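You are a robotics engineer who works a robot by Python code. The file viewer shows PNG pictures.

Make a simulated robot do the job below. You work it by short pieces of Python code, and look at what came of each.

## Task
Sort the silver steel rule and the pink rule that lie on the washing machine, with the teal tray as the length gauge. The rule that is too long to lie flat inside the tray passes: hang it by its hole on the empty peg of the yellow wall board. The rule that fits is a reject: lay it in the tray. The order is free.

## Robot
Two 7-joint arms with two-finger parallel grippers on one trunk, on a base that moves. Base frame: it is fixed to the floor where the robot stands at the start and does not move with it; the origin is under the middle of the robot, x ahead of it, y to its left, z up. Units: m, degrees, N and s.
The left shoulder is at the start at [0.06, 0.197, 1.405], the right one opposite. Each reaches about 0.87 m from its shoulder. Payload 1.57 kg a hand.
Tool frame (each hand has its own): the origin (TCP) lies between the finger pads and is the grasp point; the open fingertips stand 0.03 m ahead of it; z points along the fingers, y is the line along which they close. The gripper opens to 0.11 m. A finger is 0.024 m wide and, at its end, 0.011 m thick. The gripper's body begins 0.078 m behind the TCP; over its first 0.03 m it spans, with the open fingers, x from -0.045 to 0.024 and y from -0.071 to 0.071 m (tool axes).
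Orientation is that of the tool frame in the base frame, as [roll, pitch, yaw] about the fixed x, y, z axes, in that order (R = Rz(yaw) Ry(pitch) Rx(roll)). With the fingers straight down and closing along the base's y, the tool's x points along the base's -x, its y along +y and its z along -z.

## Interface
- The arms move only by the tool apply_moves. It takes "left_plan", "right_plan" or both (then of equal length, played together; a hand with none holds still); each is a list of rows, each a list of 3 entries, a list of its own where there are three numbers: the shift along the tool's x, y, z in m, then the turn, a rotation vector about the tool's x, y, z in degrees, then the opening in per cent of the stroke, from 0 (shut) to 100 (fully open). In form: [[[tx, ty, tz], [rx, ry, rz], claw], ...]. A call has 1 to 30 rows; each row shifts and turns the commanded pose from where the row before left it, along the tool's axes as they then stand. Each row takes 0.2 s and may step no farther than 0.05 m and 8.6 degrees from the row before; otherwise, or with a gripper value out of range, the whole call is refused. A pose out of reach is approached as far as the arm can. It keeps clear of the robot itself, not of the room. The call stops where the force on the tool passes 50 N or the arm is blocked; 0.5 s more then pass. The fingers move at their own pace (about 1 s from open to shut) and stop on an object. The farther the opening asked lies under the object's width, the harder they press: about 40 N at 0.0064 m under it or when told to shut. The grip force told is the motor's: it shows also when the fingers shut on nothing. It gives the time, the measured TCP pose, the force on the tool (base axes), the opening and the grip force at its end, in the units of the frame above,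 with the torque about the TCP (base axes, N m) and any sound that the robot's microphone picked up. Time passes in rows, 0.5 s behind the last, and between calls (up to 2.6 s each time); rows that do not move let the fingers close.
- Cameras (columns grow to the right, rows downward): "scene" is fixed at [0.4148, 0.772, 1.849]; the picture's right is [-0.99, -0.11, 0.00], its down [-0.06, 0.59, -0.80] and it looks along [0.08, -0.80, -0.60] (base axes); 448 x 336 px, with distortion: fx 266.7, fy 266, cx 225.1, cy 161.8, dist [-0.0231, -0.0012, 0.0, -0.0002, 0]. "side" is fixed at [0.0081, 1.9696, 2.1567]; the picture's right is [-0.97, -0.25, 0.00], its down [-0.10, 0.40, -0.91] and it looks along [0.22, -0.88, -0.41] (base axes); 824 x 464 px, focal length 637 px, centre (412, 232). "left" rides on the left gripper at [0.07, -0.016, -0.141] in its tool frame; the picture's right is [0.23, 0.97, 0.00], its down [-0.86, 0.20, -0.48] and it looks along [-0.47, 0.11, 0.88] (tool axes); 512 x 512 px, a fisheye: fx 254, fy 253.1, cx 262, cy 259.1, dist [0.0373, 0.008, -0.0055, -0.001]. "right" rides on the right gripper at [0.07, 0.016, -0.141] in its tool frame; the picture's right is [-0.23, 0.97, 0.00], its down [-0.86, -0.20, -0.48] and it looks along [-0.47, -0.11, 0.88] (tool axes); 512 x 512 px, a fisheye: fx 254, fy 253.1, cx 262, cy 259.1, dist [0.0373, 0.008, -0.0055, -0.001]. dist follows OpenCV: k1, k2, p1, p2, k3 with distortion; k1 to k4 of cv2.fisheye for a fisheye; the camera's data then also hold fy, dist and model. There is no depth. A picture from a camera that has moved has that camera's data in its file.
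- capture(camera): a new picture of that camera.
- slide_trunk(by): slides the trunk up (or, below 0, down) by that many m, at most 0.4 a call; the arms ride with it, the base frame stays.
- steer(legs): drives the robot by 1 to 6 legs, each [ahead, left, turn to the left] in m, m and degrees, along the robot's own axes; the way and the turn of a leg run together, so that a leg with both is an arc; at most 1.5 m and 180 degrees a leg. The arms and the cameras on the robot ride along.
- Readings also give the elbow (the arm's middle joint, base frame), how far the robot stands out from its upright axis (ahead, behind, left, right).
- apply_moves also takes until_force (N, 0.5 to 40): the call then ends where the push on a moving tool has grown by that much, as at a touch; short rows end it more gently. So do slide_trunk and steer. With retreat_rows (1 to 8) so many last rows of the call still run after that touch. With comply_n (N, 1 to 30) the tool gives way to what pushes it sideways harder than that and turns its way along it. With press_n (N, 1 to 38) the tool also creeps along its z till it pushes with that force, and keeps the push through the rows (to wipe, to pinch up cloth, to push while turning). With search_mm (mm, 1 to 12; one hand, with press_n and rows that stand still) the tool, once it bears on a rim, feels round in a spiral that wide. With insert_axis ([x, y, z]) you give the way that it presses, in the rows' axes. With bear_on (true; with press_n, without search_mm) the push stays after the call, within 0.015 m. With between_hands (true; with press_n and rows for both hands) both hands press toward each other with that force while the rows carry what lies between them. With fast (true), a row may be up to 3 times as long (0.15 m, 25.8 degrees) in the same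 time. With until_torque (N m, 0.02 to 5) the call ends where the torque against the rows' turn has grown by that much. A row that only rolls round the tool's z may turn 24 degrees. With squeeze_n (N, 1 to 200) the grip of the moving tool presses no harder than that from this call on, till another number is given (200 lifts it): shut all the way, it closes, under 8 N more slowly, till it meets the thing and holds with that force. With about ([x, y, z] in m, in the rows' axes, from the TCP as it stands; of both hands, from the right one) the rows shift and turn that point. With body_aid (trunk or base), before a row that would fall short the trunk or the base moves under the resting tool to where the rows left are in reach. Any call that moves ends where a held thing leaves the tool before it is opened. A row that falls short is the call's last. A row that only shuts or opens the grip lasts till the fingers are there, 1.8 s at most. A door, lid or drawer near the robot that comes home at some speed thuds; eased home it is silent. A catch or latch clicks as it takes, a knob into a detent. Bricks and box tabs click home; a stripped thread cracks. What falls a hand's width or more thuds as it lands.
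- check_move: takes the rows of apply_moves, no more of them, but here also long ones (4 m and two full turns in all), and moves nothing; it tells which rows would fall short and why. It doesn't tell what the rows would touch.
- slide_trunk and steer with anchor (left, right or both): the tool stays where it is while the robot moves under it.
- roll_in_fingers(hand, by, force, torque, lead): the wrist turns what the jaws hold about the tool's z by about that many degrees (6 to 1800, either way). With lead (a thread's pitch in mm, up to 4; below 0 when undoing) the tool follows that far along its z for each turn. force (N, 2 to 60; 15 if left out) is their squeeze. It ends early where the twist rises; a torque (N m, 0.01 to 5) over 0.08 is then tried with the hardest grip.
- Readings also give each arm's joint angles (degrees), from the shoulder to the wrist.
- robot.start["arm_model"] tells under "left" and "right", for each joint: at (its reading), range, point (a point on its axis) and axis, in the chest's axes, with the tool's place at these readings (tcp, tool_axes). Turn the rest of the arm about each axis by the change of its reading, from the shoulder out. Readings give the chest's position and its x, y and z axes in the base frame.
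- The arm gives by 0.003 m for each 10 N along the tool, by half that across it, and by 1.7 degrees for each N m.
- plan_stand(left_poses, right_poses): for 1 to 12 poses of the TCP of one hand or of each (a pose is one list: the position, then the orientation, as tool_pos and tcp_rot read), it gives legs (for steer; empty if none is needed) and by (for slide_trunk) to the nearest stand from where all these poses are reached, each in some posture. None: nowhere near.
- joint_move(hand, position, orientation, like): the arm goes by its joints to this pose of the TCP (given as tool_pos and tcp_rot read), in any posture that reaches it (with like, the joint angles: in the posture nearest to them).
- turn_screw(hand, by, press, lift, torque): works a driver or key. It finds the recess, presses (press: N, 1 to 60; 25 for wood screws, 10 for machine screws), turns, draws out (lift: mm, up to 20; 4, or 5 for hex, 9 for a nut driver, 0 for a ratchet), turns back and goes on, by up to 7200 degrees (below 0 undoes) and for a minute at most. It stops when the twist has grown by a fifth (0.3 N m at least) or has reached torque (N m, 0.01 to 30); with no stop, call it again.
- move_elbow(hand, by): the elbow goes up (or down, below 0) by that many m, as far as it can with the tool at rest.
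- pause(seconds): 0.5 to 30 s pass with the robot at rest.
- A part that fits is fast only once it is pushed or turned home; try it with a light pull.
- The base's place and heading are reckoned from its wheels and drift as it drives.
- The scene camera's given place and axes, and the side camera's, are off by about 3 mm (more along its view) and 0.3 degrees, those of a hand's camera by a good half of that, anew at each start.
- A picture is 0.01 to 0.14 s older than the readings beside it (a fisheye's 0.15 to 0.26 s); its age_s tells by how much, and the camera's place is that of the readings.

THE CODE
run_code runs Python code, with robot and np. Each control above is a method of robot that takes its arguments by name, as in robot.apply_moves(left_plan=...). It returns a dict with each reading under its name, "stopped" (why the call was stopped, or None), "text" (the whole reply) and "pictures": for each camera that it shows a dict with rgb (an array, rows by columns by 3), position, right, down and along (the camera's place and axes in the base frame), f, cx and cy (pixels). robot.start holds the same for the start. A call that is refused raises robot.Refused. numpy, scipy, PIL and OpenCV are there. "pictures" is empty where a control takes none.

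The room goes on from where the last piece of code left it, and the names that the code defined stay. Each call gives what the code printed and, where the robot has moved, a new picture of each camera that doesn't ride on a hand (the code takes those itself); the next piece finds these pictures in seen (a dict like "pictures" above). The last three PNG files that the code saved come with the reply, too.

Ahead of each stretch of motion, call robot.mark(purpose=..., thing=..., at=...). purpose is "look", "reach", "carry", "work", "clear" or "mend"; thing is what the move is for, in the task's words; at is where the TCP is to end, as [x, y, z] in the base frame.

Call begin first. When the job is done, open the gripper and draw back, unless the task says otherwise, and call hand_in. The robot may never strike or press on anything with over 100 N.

Request:
begin()

```text
The code runs in /workdir/runs/start0.
t: 0.0
left_tool_pos: [0.4193, 0.1673, 1.5789]
left_tcp_rot: [-179.9, 0.0, -179.9]
left_contact_force: [0.0, 0.3, 0.3]
left_moment: [0.0, -0.02, -0.01]
left_finger_gap: 0.11
left_gripper_force: 0.0
left_joint angles: [-1.5, 5.9, 3.9, 69.6, -0.4, 104.5, 5.4]
left_elbow: [0.1245, 0.1937, 1.7103]
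right_tool_pos: [0.3492, -0.1534, 1.6367]
right_tcp_rot: [180.0, 0.0, 180.0]
right_contact_force: [0.5, -0.4, -1.3]
right_moment: [0.0, 0.03, 0.03]
right_finger_gap: 0.1101
right_gripper_force: 0.1
right_joint angles: [-17.1, -1.9, -7.8, 66.5, -0.3, 115.2, 9.1]
right_elbow: [0.0848, -0.1987, 1.7154]
trunk travel left (down, up): [-0.9, 0.09]
robot x, y, heading: [-0.0007, 0.0023, -0.0]
stands out: [0.464, 0.289, 0.266, 0.281]
chest position: [0.0023, 0.0002, 1.4027]
chest axes: [[1.0, 0.0, -0.0014], [0.0, 1.0, 0.0], [0.0014, 0.0, 1.0]]
at 0 s; pictures: scene, side
```

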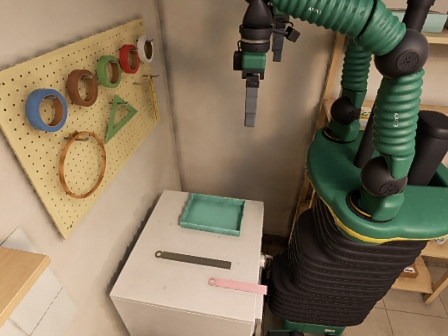

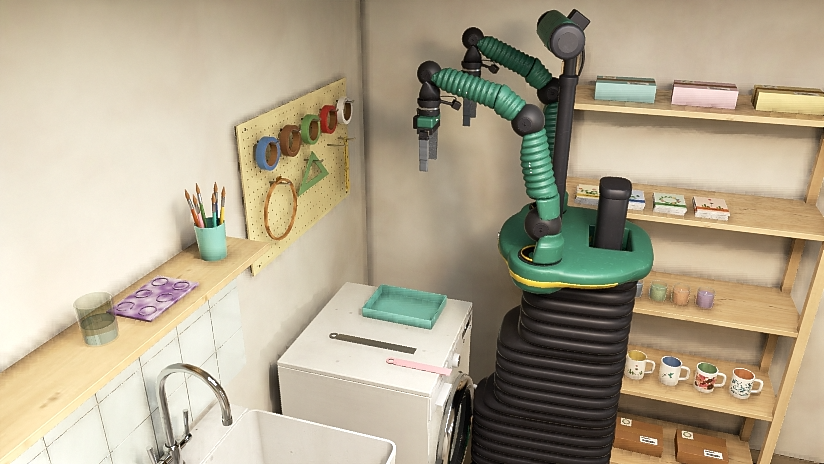

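```python
import cv2, json
from PIL import Image
print(robot.start.keys())
for k,v in robot.start.items():
    if k not in('pictures','text'): print(k,v)
P={}
for c in ['scene','side','left','right']:
    r=robot.capture(camera=c)
    p=r['pictures'][c]; P[c]=p
    print(c,{k:v for k,v in p.items() if k!='rgb'})
def save(p,name,box=None,s=3):
    im=Image.fromarray(np.asarray(p['rgb'] if isinstance(p,dict) else p).astype(np.uint8))
    if box: im=im.crop(box)
    im=im.resize((int(im.width*s),int(im.height*s)),Image.BICUBIC); im.save(name)
save(P['scene'],'scene.png',s=3)
save(P['left'],'left.png',s=2)
save(P['right'],'right.png',s=2)
```

```text
dict_keys(['stopped', 'text', 't', 'left_tool_pos', 'left_tcp_rot', 'left_contact_force', 'left_moment', 'left_finger_gap', 'left_gripper_force', 'left_joint angles', 'left_elbow', 'right_tool_pos', 'right_tcp_rot', 'right_contact_force', 'right_moment', 'right_finger_gap', 'right_gripper_force', 'right_joint angles', 'right_elbow', 'trunk travel left (down, up)', 'robot x, y, heading', 'stands out', 'chest position', 'chest axes', 'pictures', 'arm_model'])
stopped None
t 0.0
left_tool_pos [0.4193, 0.1673, 1.5789]
left_tcp_rot [-179.9, 0.0, -179.9]
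left_contact_force [0.0, 0.3, 0.3]
left_moment [0.0, -0.02, -0.01]
left_finger_gap 0.11
left_gripper_force 0.0
left_joint angles [-1.5, 5.9, 3.9, 69.6, -0.4, 104.5, 5.4]
left_elbow [0.1245, 0.1937, 1.7103]
right_tool_pos [0.3492, -0.1534, 1.6367]
right_tcp_rot [180.0, 0.0, 180.0]
right_contact_force [0.5, -0.4, -1.3]
right_moment [0.0, 0.03, 0.03]
right_finger_gap 0.1101
right_gripper_force 0.1
right_joint angles [-17.1, -1.9, -7.8, 66.5, -0.3, 115.2, 9.1]
right_elbow [0.0848, -0.1987, 1.7154]
trunk travel left (down, up) [-0.9, 0.09]
robot x, y, heading [-0.0007, 0.0023, -0.0]
stands out [0.464, 0.289, 0.266, 0.281]
chest position [0.0023, 0.0002, 1.4027]
chest axes [[1.0, 0.0, -0.0014], [0.0, 1.0, 0.0], [0.0014, 0.0, 1.0]]
arm_model {'left': {'at': [-1.53, 5.9, 3.89, 69.58, -0.36, 104.49, 5.39], 'range': [[-129.0, 129.0], [-18.0, 155.0], [-147.0, 147.0], [2.0, 147.0], [-164.0, 164.0], [-115.0, 115.0], [-172.0, 172.0]], 'point': [[0.0581, 0.1971, -0.0989], [0.058, 0.1971, 0.0011], [0.0674, 0.1969, 0.0938], [0.1246, 0.1929, 0.3065], [0.2111, 0.1852, 0.3658], [0.4138, 0.1663, 0.4189], [0.414, 0.1663, 0.3489]], 'axis': [[-0.0014, 0.0, 1.0], [0.0267, 0.9996, 0.0001], [-0.1014, 0.0028, -0.9948], [0.0942, 0.9955, -0.0068], [-0.9635, 0.0894, -0.2522], [0.0926, 0.9957, -0.0007], [-0.002, 0.0009, 1.0]], 'slides': [False, False, False, False, False, False, False], 'tcp': [0.4143, 0.1661, 0.1759], 'tool_axes': [[-1.0, -0.0014, -0.002], [-0.0014, 1.0, -0.0009], [0.002, -0.0009, -1.0]]}, 'right': {'at': [-17.05, -1.89, -7.85, 66.54, -0.31, 115.16, 9.07], 'range': [[-129.0, 129.0], [-18.0, 155.0], [-147.0, 147.0], [2.0, 147.0], [-164.0, 164.0], [-115.0, 115.0], [-172.0, 172.0]], 'point': [[0.0581, -0.1972, -0.099], [0.058, -0.1972, 0.001], [0.0549, -0.1981, 0.0942], [0.0827, -0.1946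, 0.3127], [0.156, -0.183, 0.3872], [0.3436, -0.153, 0.4775], [0.344, -0.153, 0.4075]], 'axis': [[0.0014, 0.0, -1.0], [-0.2932, 0.956, -0.0004], [-0.033, -0.0097, 0.9994], [-0.16, 0.9871, 0.0043], [0.8919, 0.1427, 0.4292], [-0.1577, 0.9875, -0.0006], [0.0044, 0.0001, -1.0]], 'slides': [False, False, False, False, False, False, False], 'tcp': [0.3447, -0.153, 0.2345], 'tool_axes': [[-1.0, 0.0, -0.0044], [0.0, 1.0, 0.0001], [0.0044, 0.0001, -1.0]]}}
scene {'position': array([0.4148, 0.772 , 1.849 ]), 'right': array([-0.9944, -0.1056,  0.    ]), 'down': array([-0.063 ,  0.5937, -0.8022]), 'along': array([ 0.0847, -0.7977, -0.597 ]), 'f': 266.7, 'cx': 225.1, 'cy': 161.8, 'fy': 266.0, 'dist': array([-0.0231, -0.0012,  0.    , -0.0002,  0.    ]), 'model': 'radial', 'age_s': 0.1}
side {'position': array([0.0081, 1.9696, 2.1567]), 'right': array([-0.9691, -0.2467,  0.    ]), 'down': array([-0.1018,  0.4001, -0.9108]), 'along': array([ 0.2247, -0.8827, -0.4128]), 'f': 637.4, 'cx': 412.0, 'cy': 232.0, 'age_s': 0.109}
left {'position': array([0.3492, 0.1494, 1.7194]), 'right': array([-2.286e-01,  9.735e-01, -6.000e-04]), 'down': array([0.8554, 0.2013, 0.4772]), 'along': array([ 0.4646,  0.1085, -0.8788]), 'f': 254.0, 'cx': 262.0, 'cy': 259.1, 'fy': 253.1, 'dist': array([ 0.0373,  0.008 , -0.0055, -0.001 ]), 'model': 'fisheye', 'age_s': 0.193}
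right {'position': array([ 0.2787, -0.1357,  1.778 ]), 'right': array([ 2.267e-01,  9.740e-01, -5.000e-04]), 'down': array([ 0.8543, -0.1985,  0.4804]), 'along': array([ 0.4678, -0.1094, -0.8771]), 'f': 254.0, 'cx': 262.0, 'cy': 259.1, 'fy': 253.1, 'dist': array([ 0.0373,  0.008 , -0.0055, -0.001 ]), 'model': 'fisheye', 'age_s': 0.186}
at 0 s; pictures: scene.png, left.png, right.png
```

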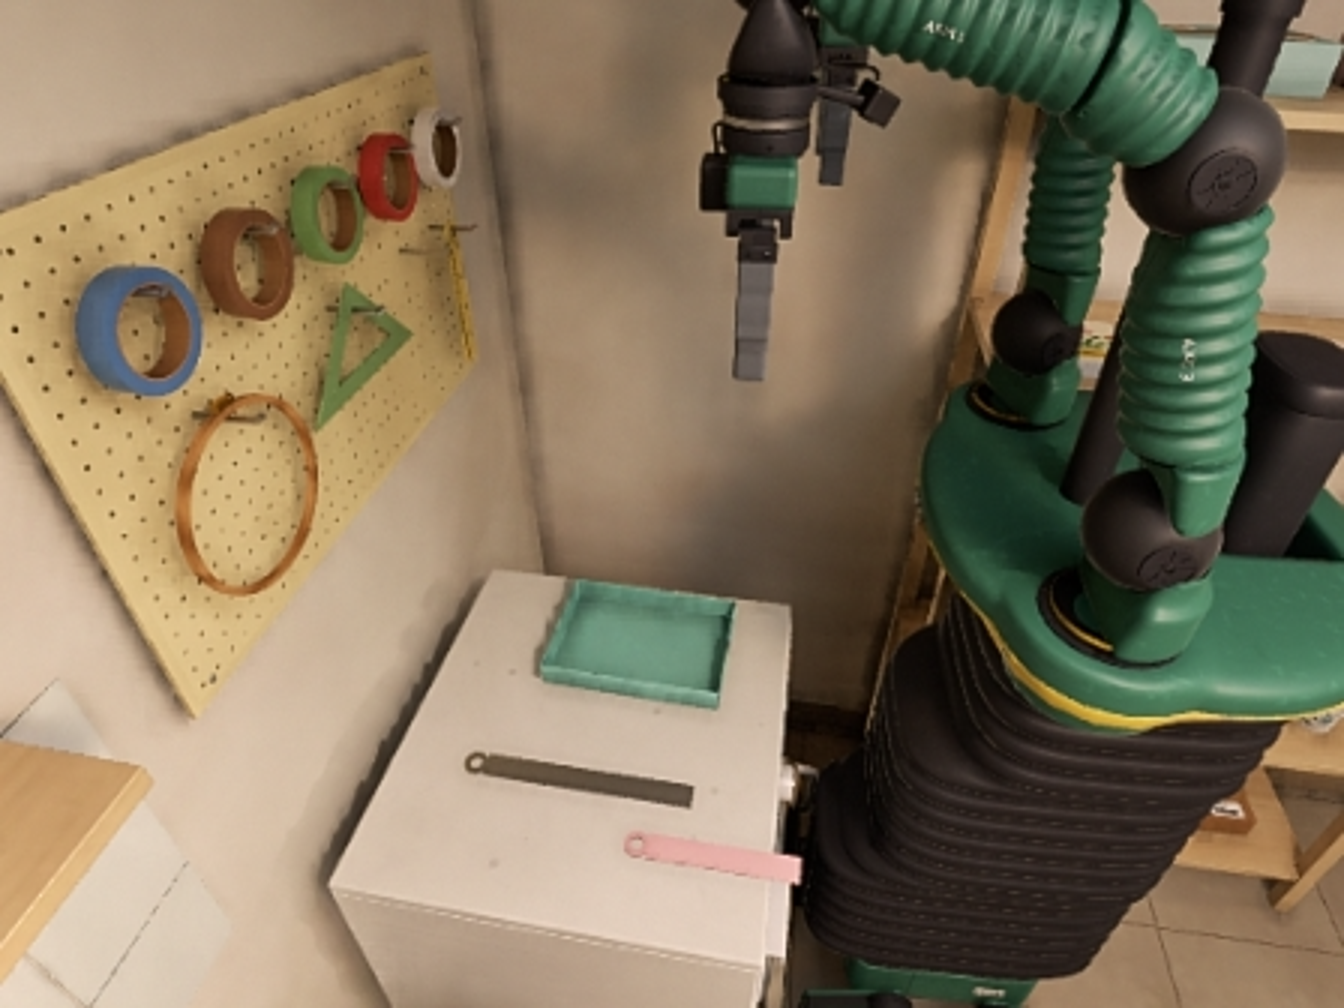

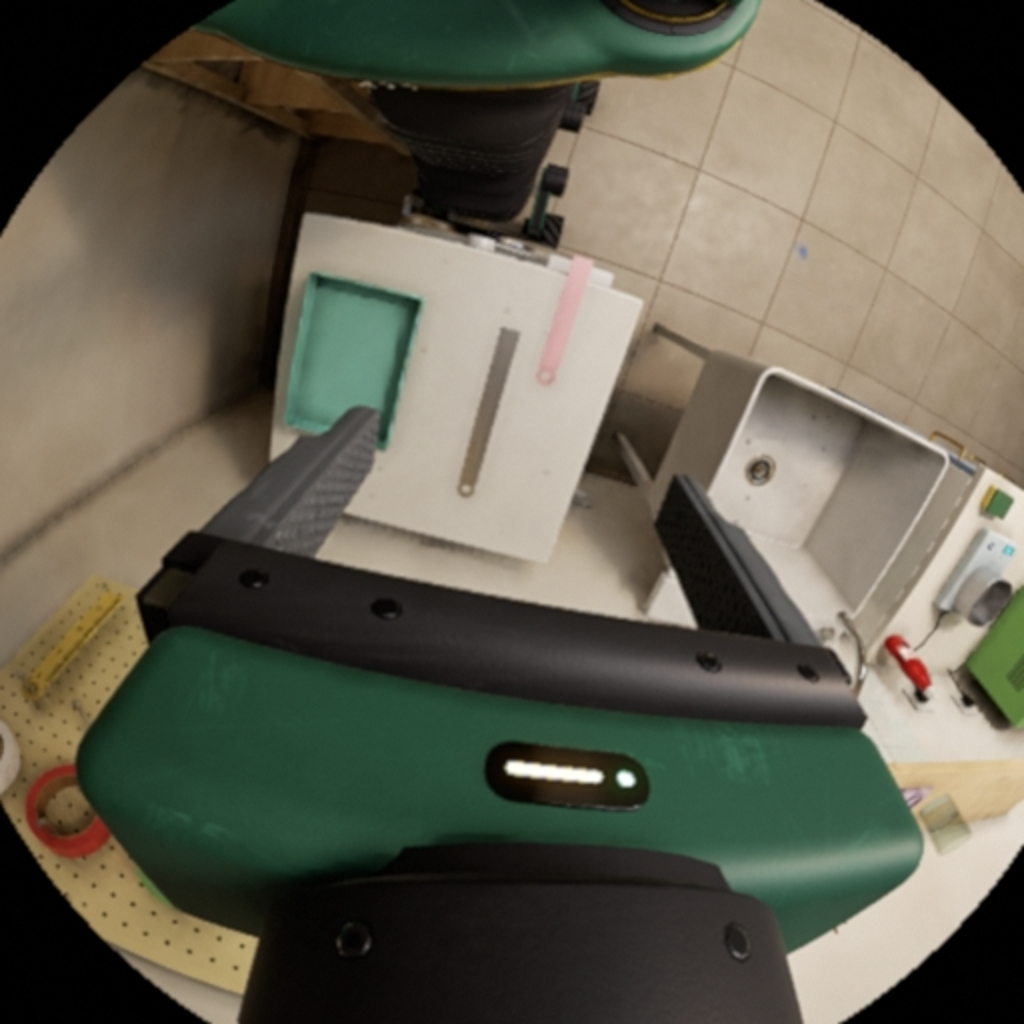

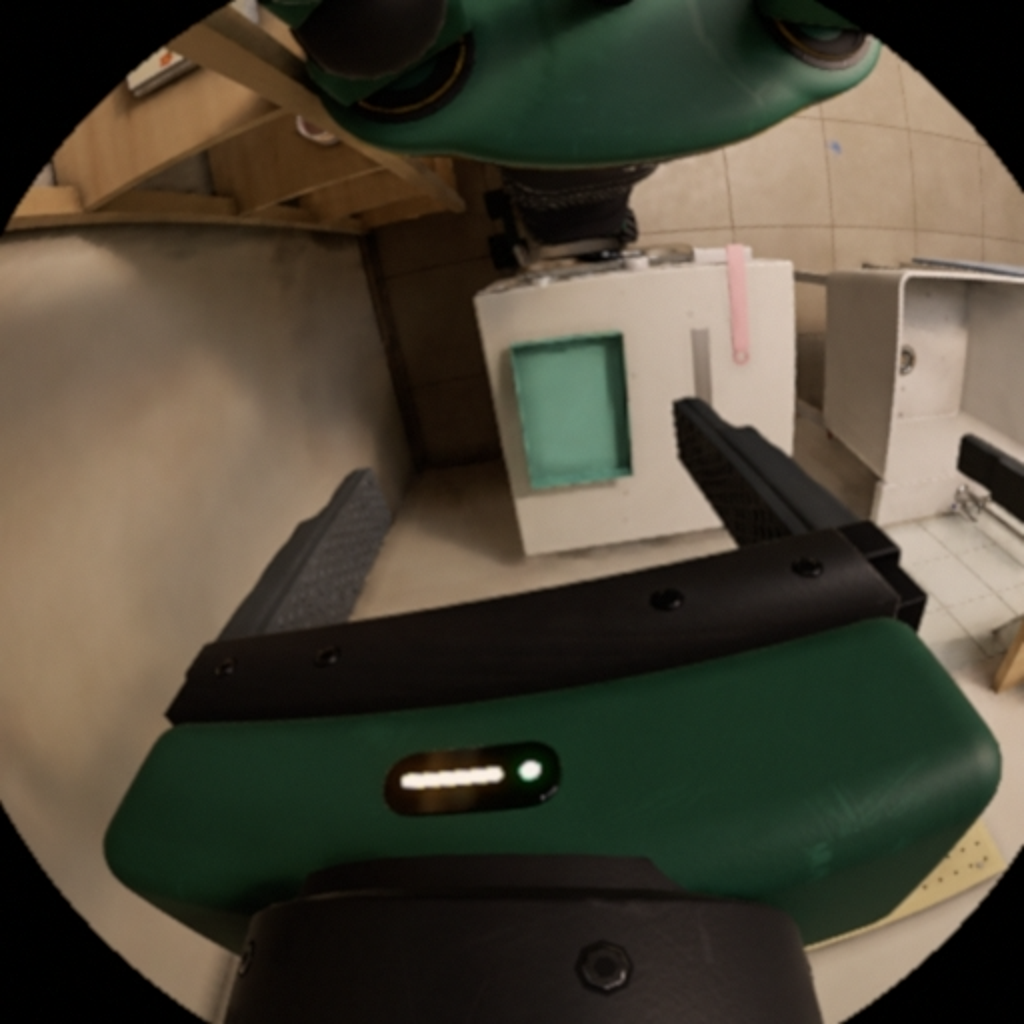

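```python
from scipy.spatial.transform import Rotation as Rot
from PIL import ImageDraw
def camR(p): 
    M=np.array([p['right'],p['down'],p['along']],float).T
    u,s,vt=np.linalg.svd(M); return u@vt
def Kof(p): return np.array([[p['f'],0,p['cx']],[0,p.get('fy',p['f']),p['cy']],[0,0,1.]])
def ray(p,uv):
    uv=np.array(uv,float).reshape(1,1,2)
    m=p.get('model')
    if m=='fisheye':
        x=(uv[0,0,0]-p['cx'])/p['f']; y=(uv[0,0,1]-p['cy'])/p['fy']; td=np.hypot(x,y); k=p['dist']; t=td
        for i in range(30):
            f=t*(1+k[0]*t**2+k[1]*t**4+k[2]*t**6+k[3]*t**8)-td
            t-=f/(1+3*k[0]*t**2+5*k[1]*t**4+7*k[2]*t**6+9*k[3]*t**8)
        d=np.array([np.sin(t)*x/max(td,1e-9),np.sin(t)*y/max(td,1e-9),np.cos(t)])
    else:
        D=np.array(p.get('dist',np.zeros(5)),float)
        q=cv2.undistortPoints(uv,Kof(p),D)[0,0]; d=np.array([q[0],q[1],1]); d/=np.linalg.norm(d)
    return np.array(p['position'],float),camR(p)@d
def proj(p,X):
    X=np.atleast_2d(np.array(X,float)); c=(X-np.array(p['position']))@camR(p)
    if p.get('model')=='fisheye':
        r=np.hypot(c[:,0],c[:,1]); t=np.arctan2(r,c[:,2]); k=p['dist']
        td=t*(1+k[0]*t**2+k[1]*t**4+k[2]*t**6+k[3]*t**8)
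        o=np.c_[p['cx']+p['f']*td*c[:,0]/np.maximum(r,1e-9),p['cy']+p['fy']*td*c[:,1]/np.maximum(r,1e-9)]
    else:
        D=np.array(p.get('dist',np.zeros(5)),float)
        o=cv2.projectPoints(c.reshape(-1,1,3),np.zeros(3),np.zeros(3),Kof(p),D)[0].reshape(-1,2)
    return o if len(o)>1 else o[0]
def tri(obs):
    A=np.zeros((3,3));b=np.zeros(3)
    for p,uv in obs:
        o,d=ray(p,uv); M=np.eye(3)-np.outer(d,d); A+=M;b+=M@o
    X=np.linalg.solve(A,b)
    return X,[np.round(proj(p,X)-np.array(uv),1) for p,uv in obs]
def onz(p,uv,z):
    o,d=ray(p,uv); return o+d*(z-o[2])/d[2]
def onpl(p,uv,X0,n):
    o,d=ray(p,uv); n=np.array(n,float); return o+d*((np.array(X0)-o)@n)/(d@n)
def zoom(p,name,box,s=8,pts=None,grid=10):
    a=np.asarray(p['rgb'] if isinstance(p,dict) else p)
    im=Image.fromarray(np.clip(a,0,255).astype(np.uint8)).crop(box)
    im=im.resize((int(im.width*s),int(im.height*s)),Image.BICUBIC); d=ImageDraw.Draw(im)
    if grid:
        for x in range(-(-box[0]//grid)*grid,box[2],grid):
            X=(x-box[0]+.5)*s; d.line([(X,0),(X,8)],fill=(255,0,0)); d.text((X+2,8),str(x),fill=(255,0,0))
        for y in range(-(-box[1]//grid)*grid,box[3],grid):
            Y=(y-box[1]+.5)*s; d.line([(0,Y),(8,Y)],fill=(255,0,0)); d.text((10,Y-5),str(y),fill=(255,0,0))
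    if pts is not None:
        for u in np.atleast_2d(pts):
            X=(u[0]-box[0]+.5)*s;Y=(u[1]-box[1]+.5)*s; d.ellipse([X-2,Y-2,X+2,Y+2],outline=(0,0,255))
    im.save(name)
def avg(c,n=8):
    ps=[robot.capture(camera=c)['pictures'][c] for i in range(n)]
    p=dict(ps[-1]); p['rgb']=np.mean([q['rgb'].astype(float) for q in ps],0); return p
for c in P: P[c]=avg(c,6)
P0=dict(P)
zoom(P['scene'],'a.png',(100,180,280,330),7)
zoom(P['side'],'b.png',(270,270,490,410),6)
zoom(P['left'],'c.png',(130,95,330,290),6)
print(robot.capture(camera='scene')['text'])
```

```text
taken
at 0 s; pictures: a.png, b.png, c.png
```

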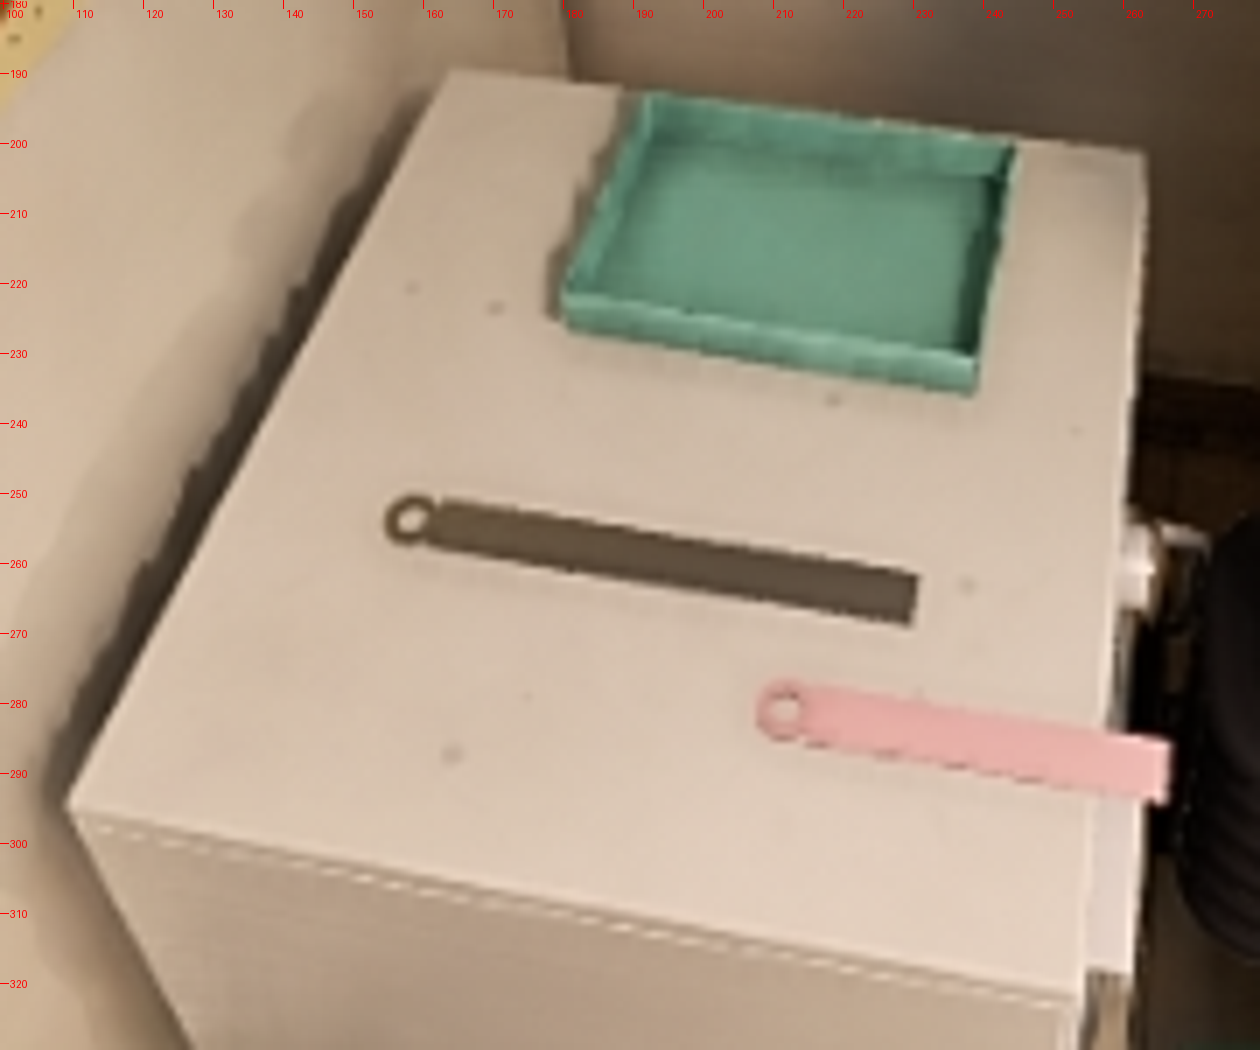

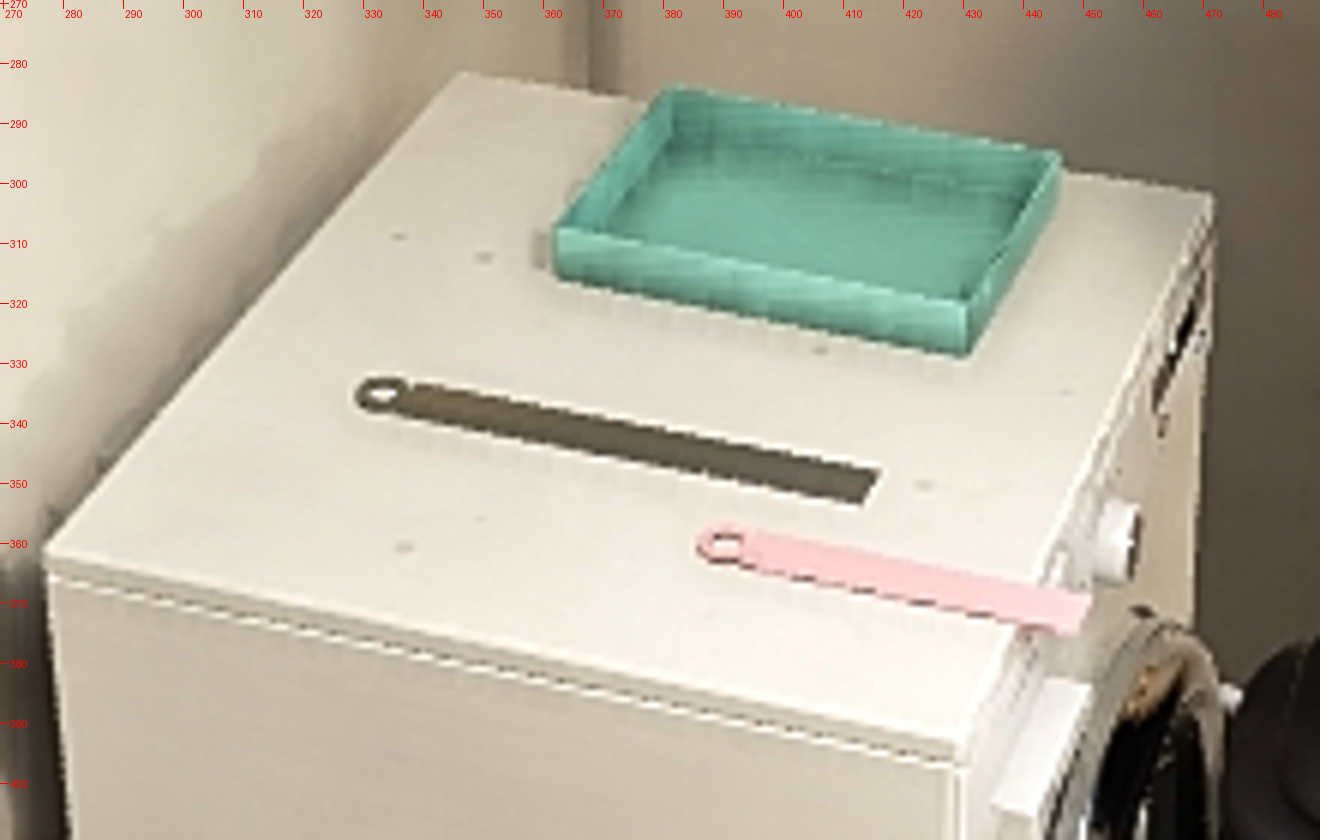

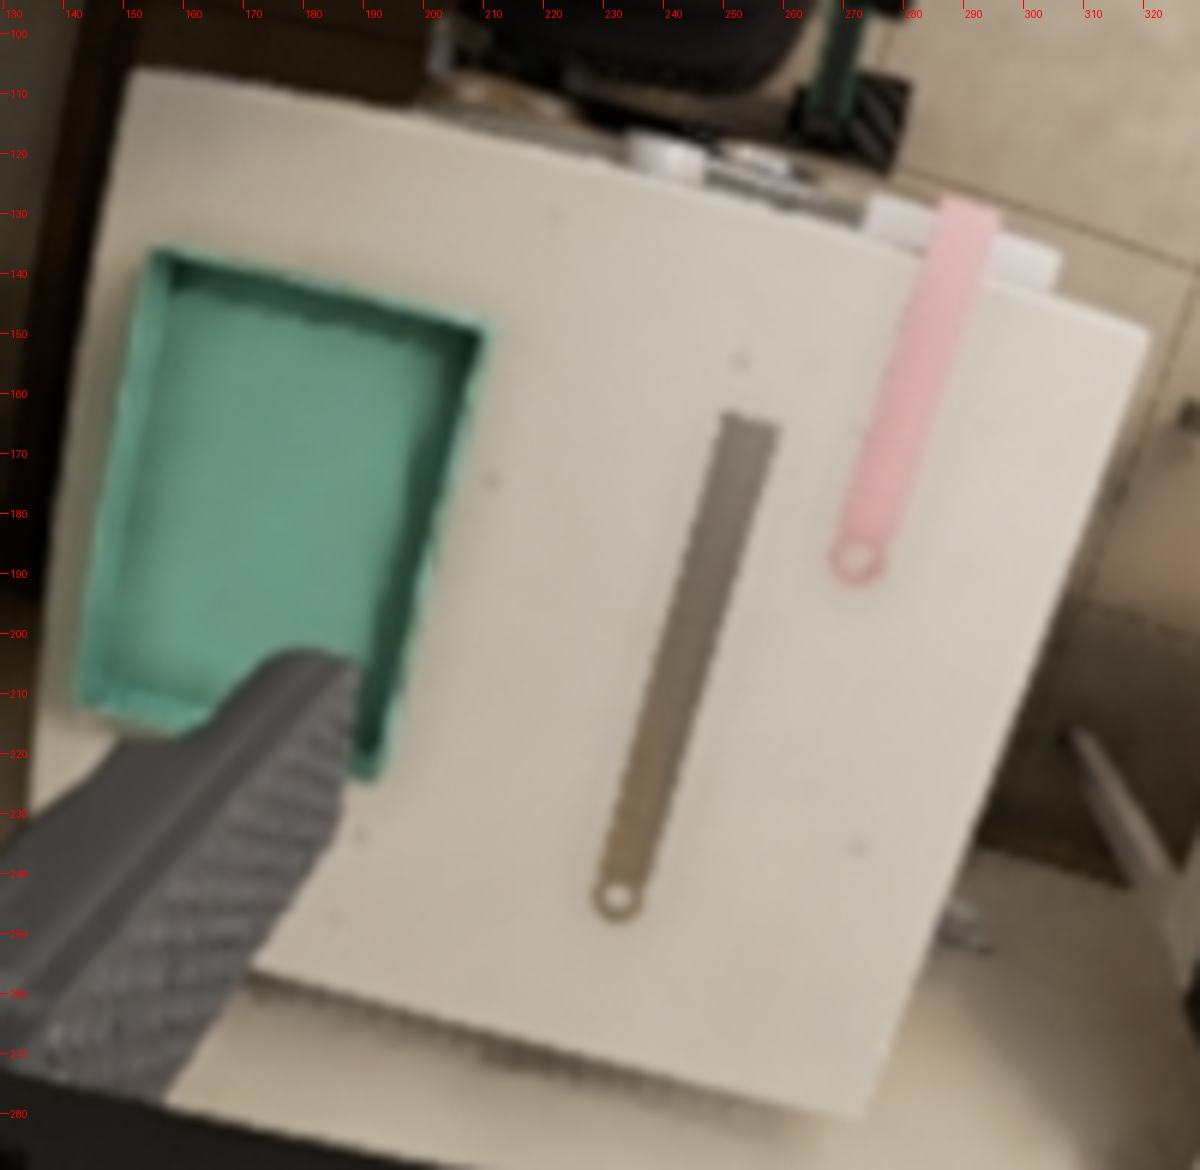

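```python
def Z(box,s): return lambda x,y:(x/s+box[0]-.5,y/s+box[1]-.5)
a=Z((100,180),7);b=Z((270,270),6);c=Z((130,95),6)
S,D,L,Rr=P['scene'],P['side'],P['left'],P['right']
feat={
'steel hole':[(S,a(411,520)),(D,b(383,394)),(L,c(618,896))],
'pink hole':[(S,a(786,711)),(D,b(725,543)),(L,c(857,558))],
'steel end R':[(S,a(918,574)),(D,b(881,470)),(L,c(723,411))],
'steel end L':[(S,a(912,626)),(D,b(862,506)),(L,c(780,427))],
'pink end R':[(S,a(1170,742)),(D,b(1092,596)),(L,c(943,193))],
'pink end L':[(S,a(1167,804)),(D,b(1077,637)),(L,c(1001,212))],
'wm far R':[(S,a(449,68)),(D,b(461,71))],
'wm far L':[(S,a(66,803)),(D,b(44,548)),(L,c(862,1118))],
'wm near R':[(S,a(1146,153)),(D,b(1214,194)),(L,c(133,68))],
'wm near L':[(S,a(1080,995)),(D,b(962,745)),(L,c(1151,332))],
'tray nearL top':[(S,a(977,357)),(D,b(967,303)),(L,c(491,324))],
'tray nearR top':[(S,a(1016,144)),(D,b(1061,153)),(L,c(150,247))],
'tray farR top':[(S,a(646,92)),(D,b(671,86)),(L,c(73,703))],
'tray farL top':[(S,a(563,290)),(D,b(553,226)),(L,c(378,782))],
'spot1':[(S,a(452,754)),(D,b(405,547)),(L,c(858,848))],
'spot2':[(S,a(966,585)),(D,b(924,485)),(L,c(741,361))],
'spot3':[(S,a(833,400)),(D,b(821,350)),(L,c(491,481))],
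}
for k,v in feat.items():
    X,e=tri(v); print(k,np.round(X,4),e)
zoom(S,'a.png',(90,10,180,150),8)
zoom(D,'b.png',(290,70,380,210),8)
zoom(L,'c.png',(0,280,110,440),7)
```

```text
steel hole [0.7714 0.1316 0.8509] [array([-0.1,  0.7]), array([ 0.5, -0.4]), array([-0.4,  0.3])]
pink hole [0.5267 0.2266 0.8501] [array([-0.4,  0.4]), array([ 0.6, -0.2]), array([-0.1,  0.1])]
steel end R [0.4598 0.1327 0.8493] [array([-0.1,  0.5]), array([ 0. , -0.4]), array([-0.2, -0.2])]
steel end L [0.4618 0.1659 0.8465] [array([-0.5,  0.6]), array([ 0.4, -0.5]), array([-0.2, -0.3])]
pink end R [0.3131 0.2222 0.8495] [array([-0.4,  0.4]), array([ 0.7, -0.3]), array([-0.1,  0.1])]
pink end L [0.3149 0.2558 0.8457] [array([-0.5,  0.5]), array([ 0.7, -0.4]), array([-0.2,  0.1])]
wm far R [ 0.8739 -0.2902  0.8349] [array([-0.,  0.]), array([0., 0.])]
wm far L [0.9041 0.3235 0.8472] [array([-0.1,  1.3]), array([ 1. , -0.2]), array([-0.7,  0.9])]
wm near R [ 0.3218 -0.2411  0.8439] [array([-0.2,  0.4]), array([ 0.2, -0.4]), array([-0.2, -0.1])]
wm near L [0.3579 0.3561 0.8405] [array([-0.1,  0.7]), array([ 0.6, -0.4]), array([-0.3,  0.3])]
tray nearL top [0.435  0.0021 0.8901] [array([-0.3,  0.8]), array([ 0.7, -0.6]), array([-0.4,  0.4])]
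tray nearR top [ 0.4194 -0.1969  0.8866] [array([-0.2,  0.5]), array([-0.1, -0.4]), array([-0.2, -0.5])]
tray farR top [ 0.6958 -0.2203  0.8877] [array([-0.2,  0.6]), array([-0.1, -0.6]), array([-0.3, -0.5])]
tray farL top [ 0.7108 -0.0223  0.8901] [array([-0.3,  1. ]), array([ 0.8, -0.6]), array([-0.6,  0.4])]
spot1 [0.7055 0.2714 0.8475] [array([-0.2,  0.7]), array([ 0.4, -0.4]), array([-0.4,  0.1])]
spot2 [0.4312 0.1361 0.8464] [array([-0.2,  0.7]), array([ 0.4, -0.5]), array([-0.3,  0.1])]
spot3 [0.5274 0.0105 0.846 ] [array([-0.3,  0.6]), array([ 0.3, -0.5]), array([-0.3, -0.1])]
at 0 s; pictures: a.png, b.png, c.png
```

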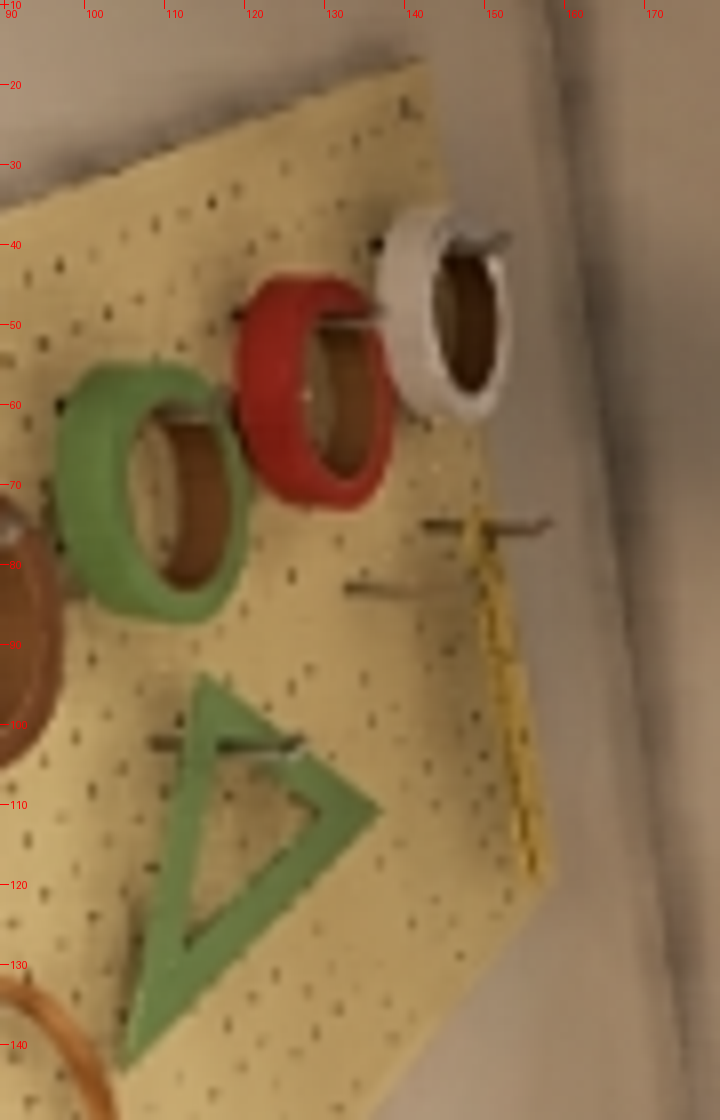

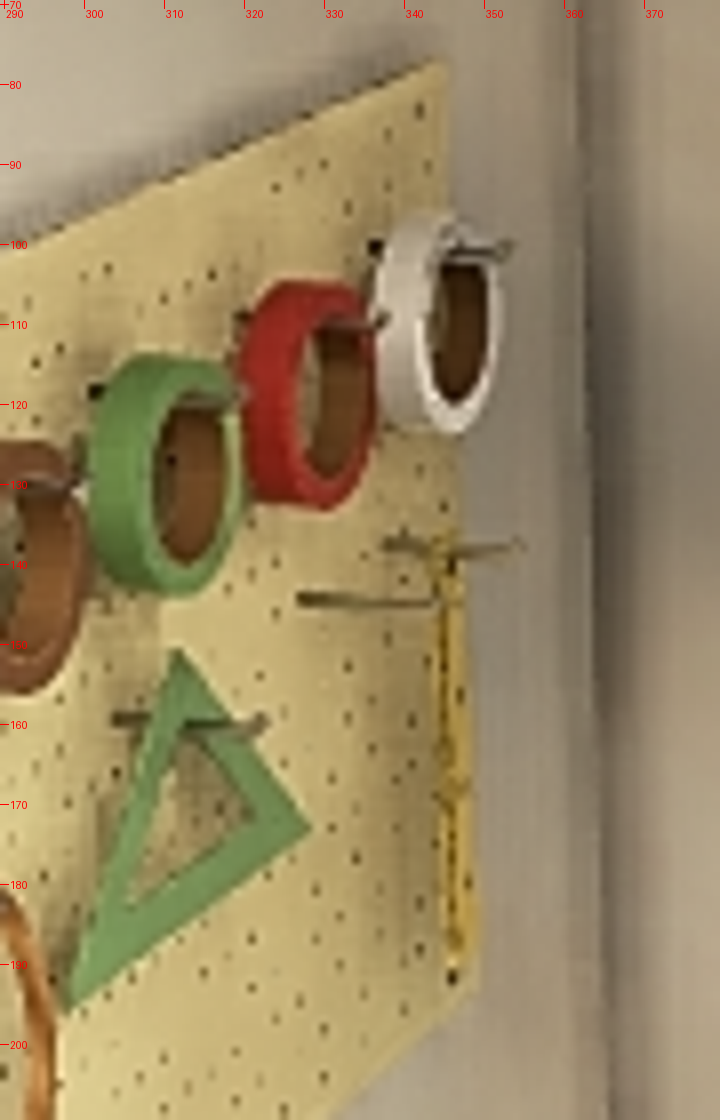

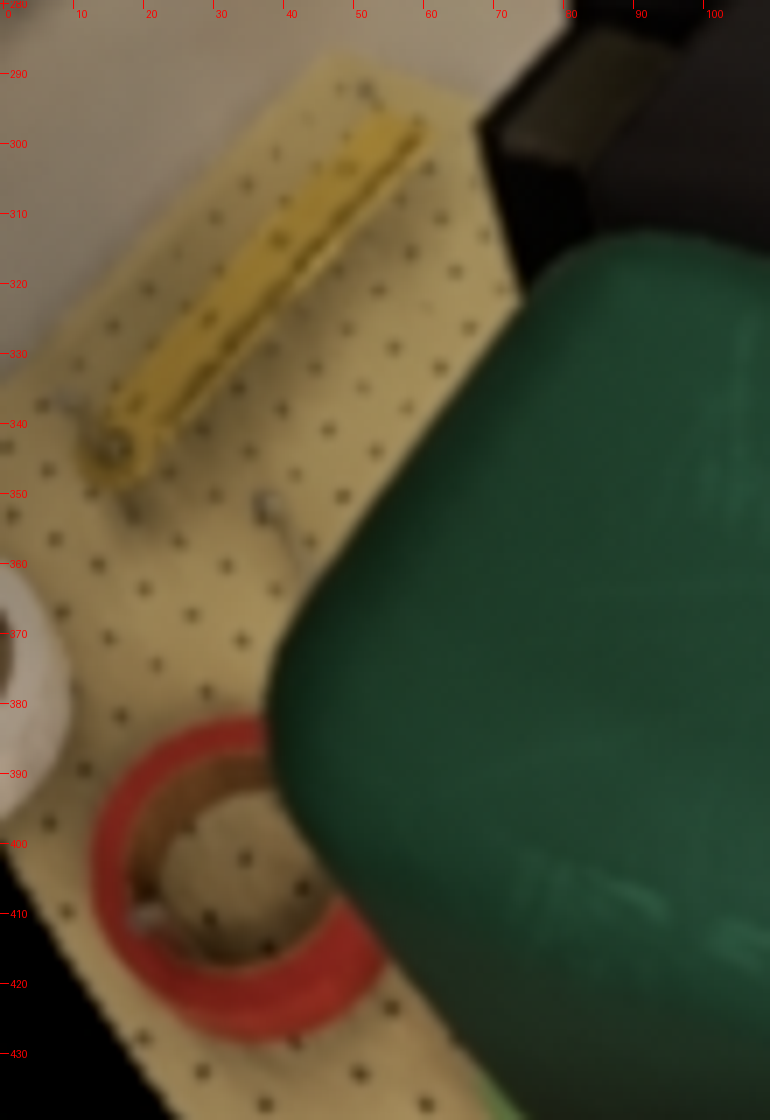

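```python
a=Z((90,10),8);b=Z((290,70),8);c=Z((0,280),7)
feat={
'empty peg base':[(S,a(347,588)),(D,b(299,599)),(L,c(266,512))],
'yellow peg base':[(S,a(422,525)),(D,b(384,544)),(L,c(112,455))],
'yellow peg tip':[(S,a(551,521)),(D,b(523,541)),(L,c(66,402))],
'red peg tip':[(S,a(383,311)),(D,b(388,316)),(L,c(147,917))],
'tri peg base':[(S,a(151,743)),(D,b(113,720))],
'tri peg tip':[(S,a(303,739)),(D,b(267,717))],
'board corner BR':[(S,a(556,882)),(D,b(481,990)),(L,c(330,47))],
'board corner TR':[(S,a(428,56)),(D,b(446,60))],
}
for k,v in feat.items():
    X,e=tri(v); print(k,np.round(X,4),e)
zoom(D,'a.png',(420,180,700,464),4,grid=20)
zoom(S,'b.png',(230,100,448,336),5,grid=20)
zoom(Rr,'c.png',(150,0,450,290),4,grid=20)
```

```text
empty peg base [ 0.9485 -0.3466  1.4144] [array([0.7, 1.6]), array([0.5, 1.5]), array([-2.4,  4. ])]
yellow peg base [ 0.9279 -0.4137  1.4283] [array([0.4, 1.6]), array([0.4, 0.8]), array([-2.1,  3. ])]
yellow peg tip [ 0.831  -0.3545  1.4579] [array([-0.4,  0.6]), array([ 0.5, -0.3]), array([-0.4,  0.4])]
red peg tip [ 0.8429 -0.2124  1.6017] [array([-0.2,  0.8]), array([ 0.3, -0.1]), array([-0.7,  0.9])]
tri peg base [ 0.9524 -0.1156  1.43  ] [array([0.2, 0.2]), array([-0.2, -0.2])]
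tri peg tip [ 0.8725 -0.1078  1.4395] [array([0.1, 0. ]), array([-0.1, -0.1])]
board corner BR [ 0.9089 -0.4742  1.1701] [array([-0.3,  0.4]), array([ 0.2, -0.6]), array([ 0. , -0.5])]
board corner TR [ 0.881  -0.4103  1.6805] [array([-0.5,  0.3]), array([ 0.6, -0.2])]
at 0 s; pictures: a.png, b.png, c.png
```

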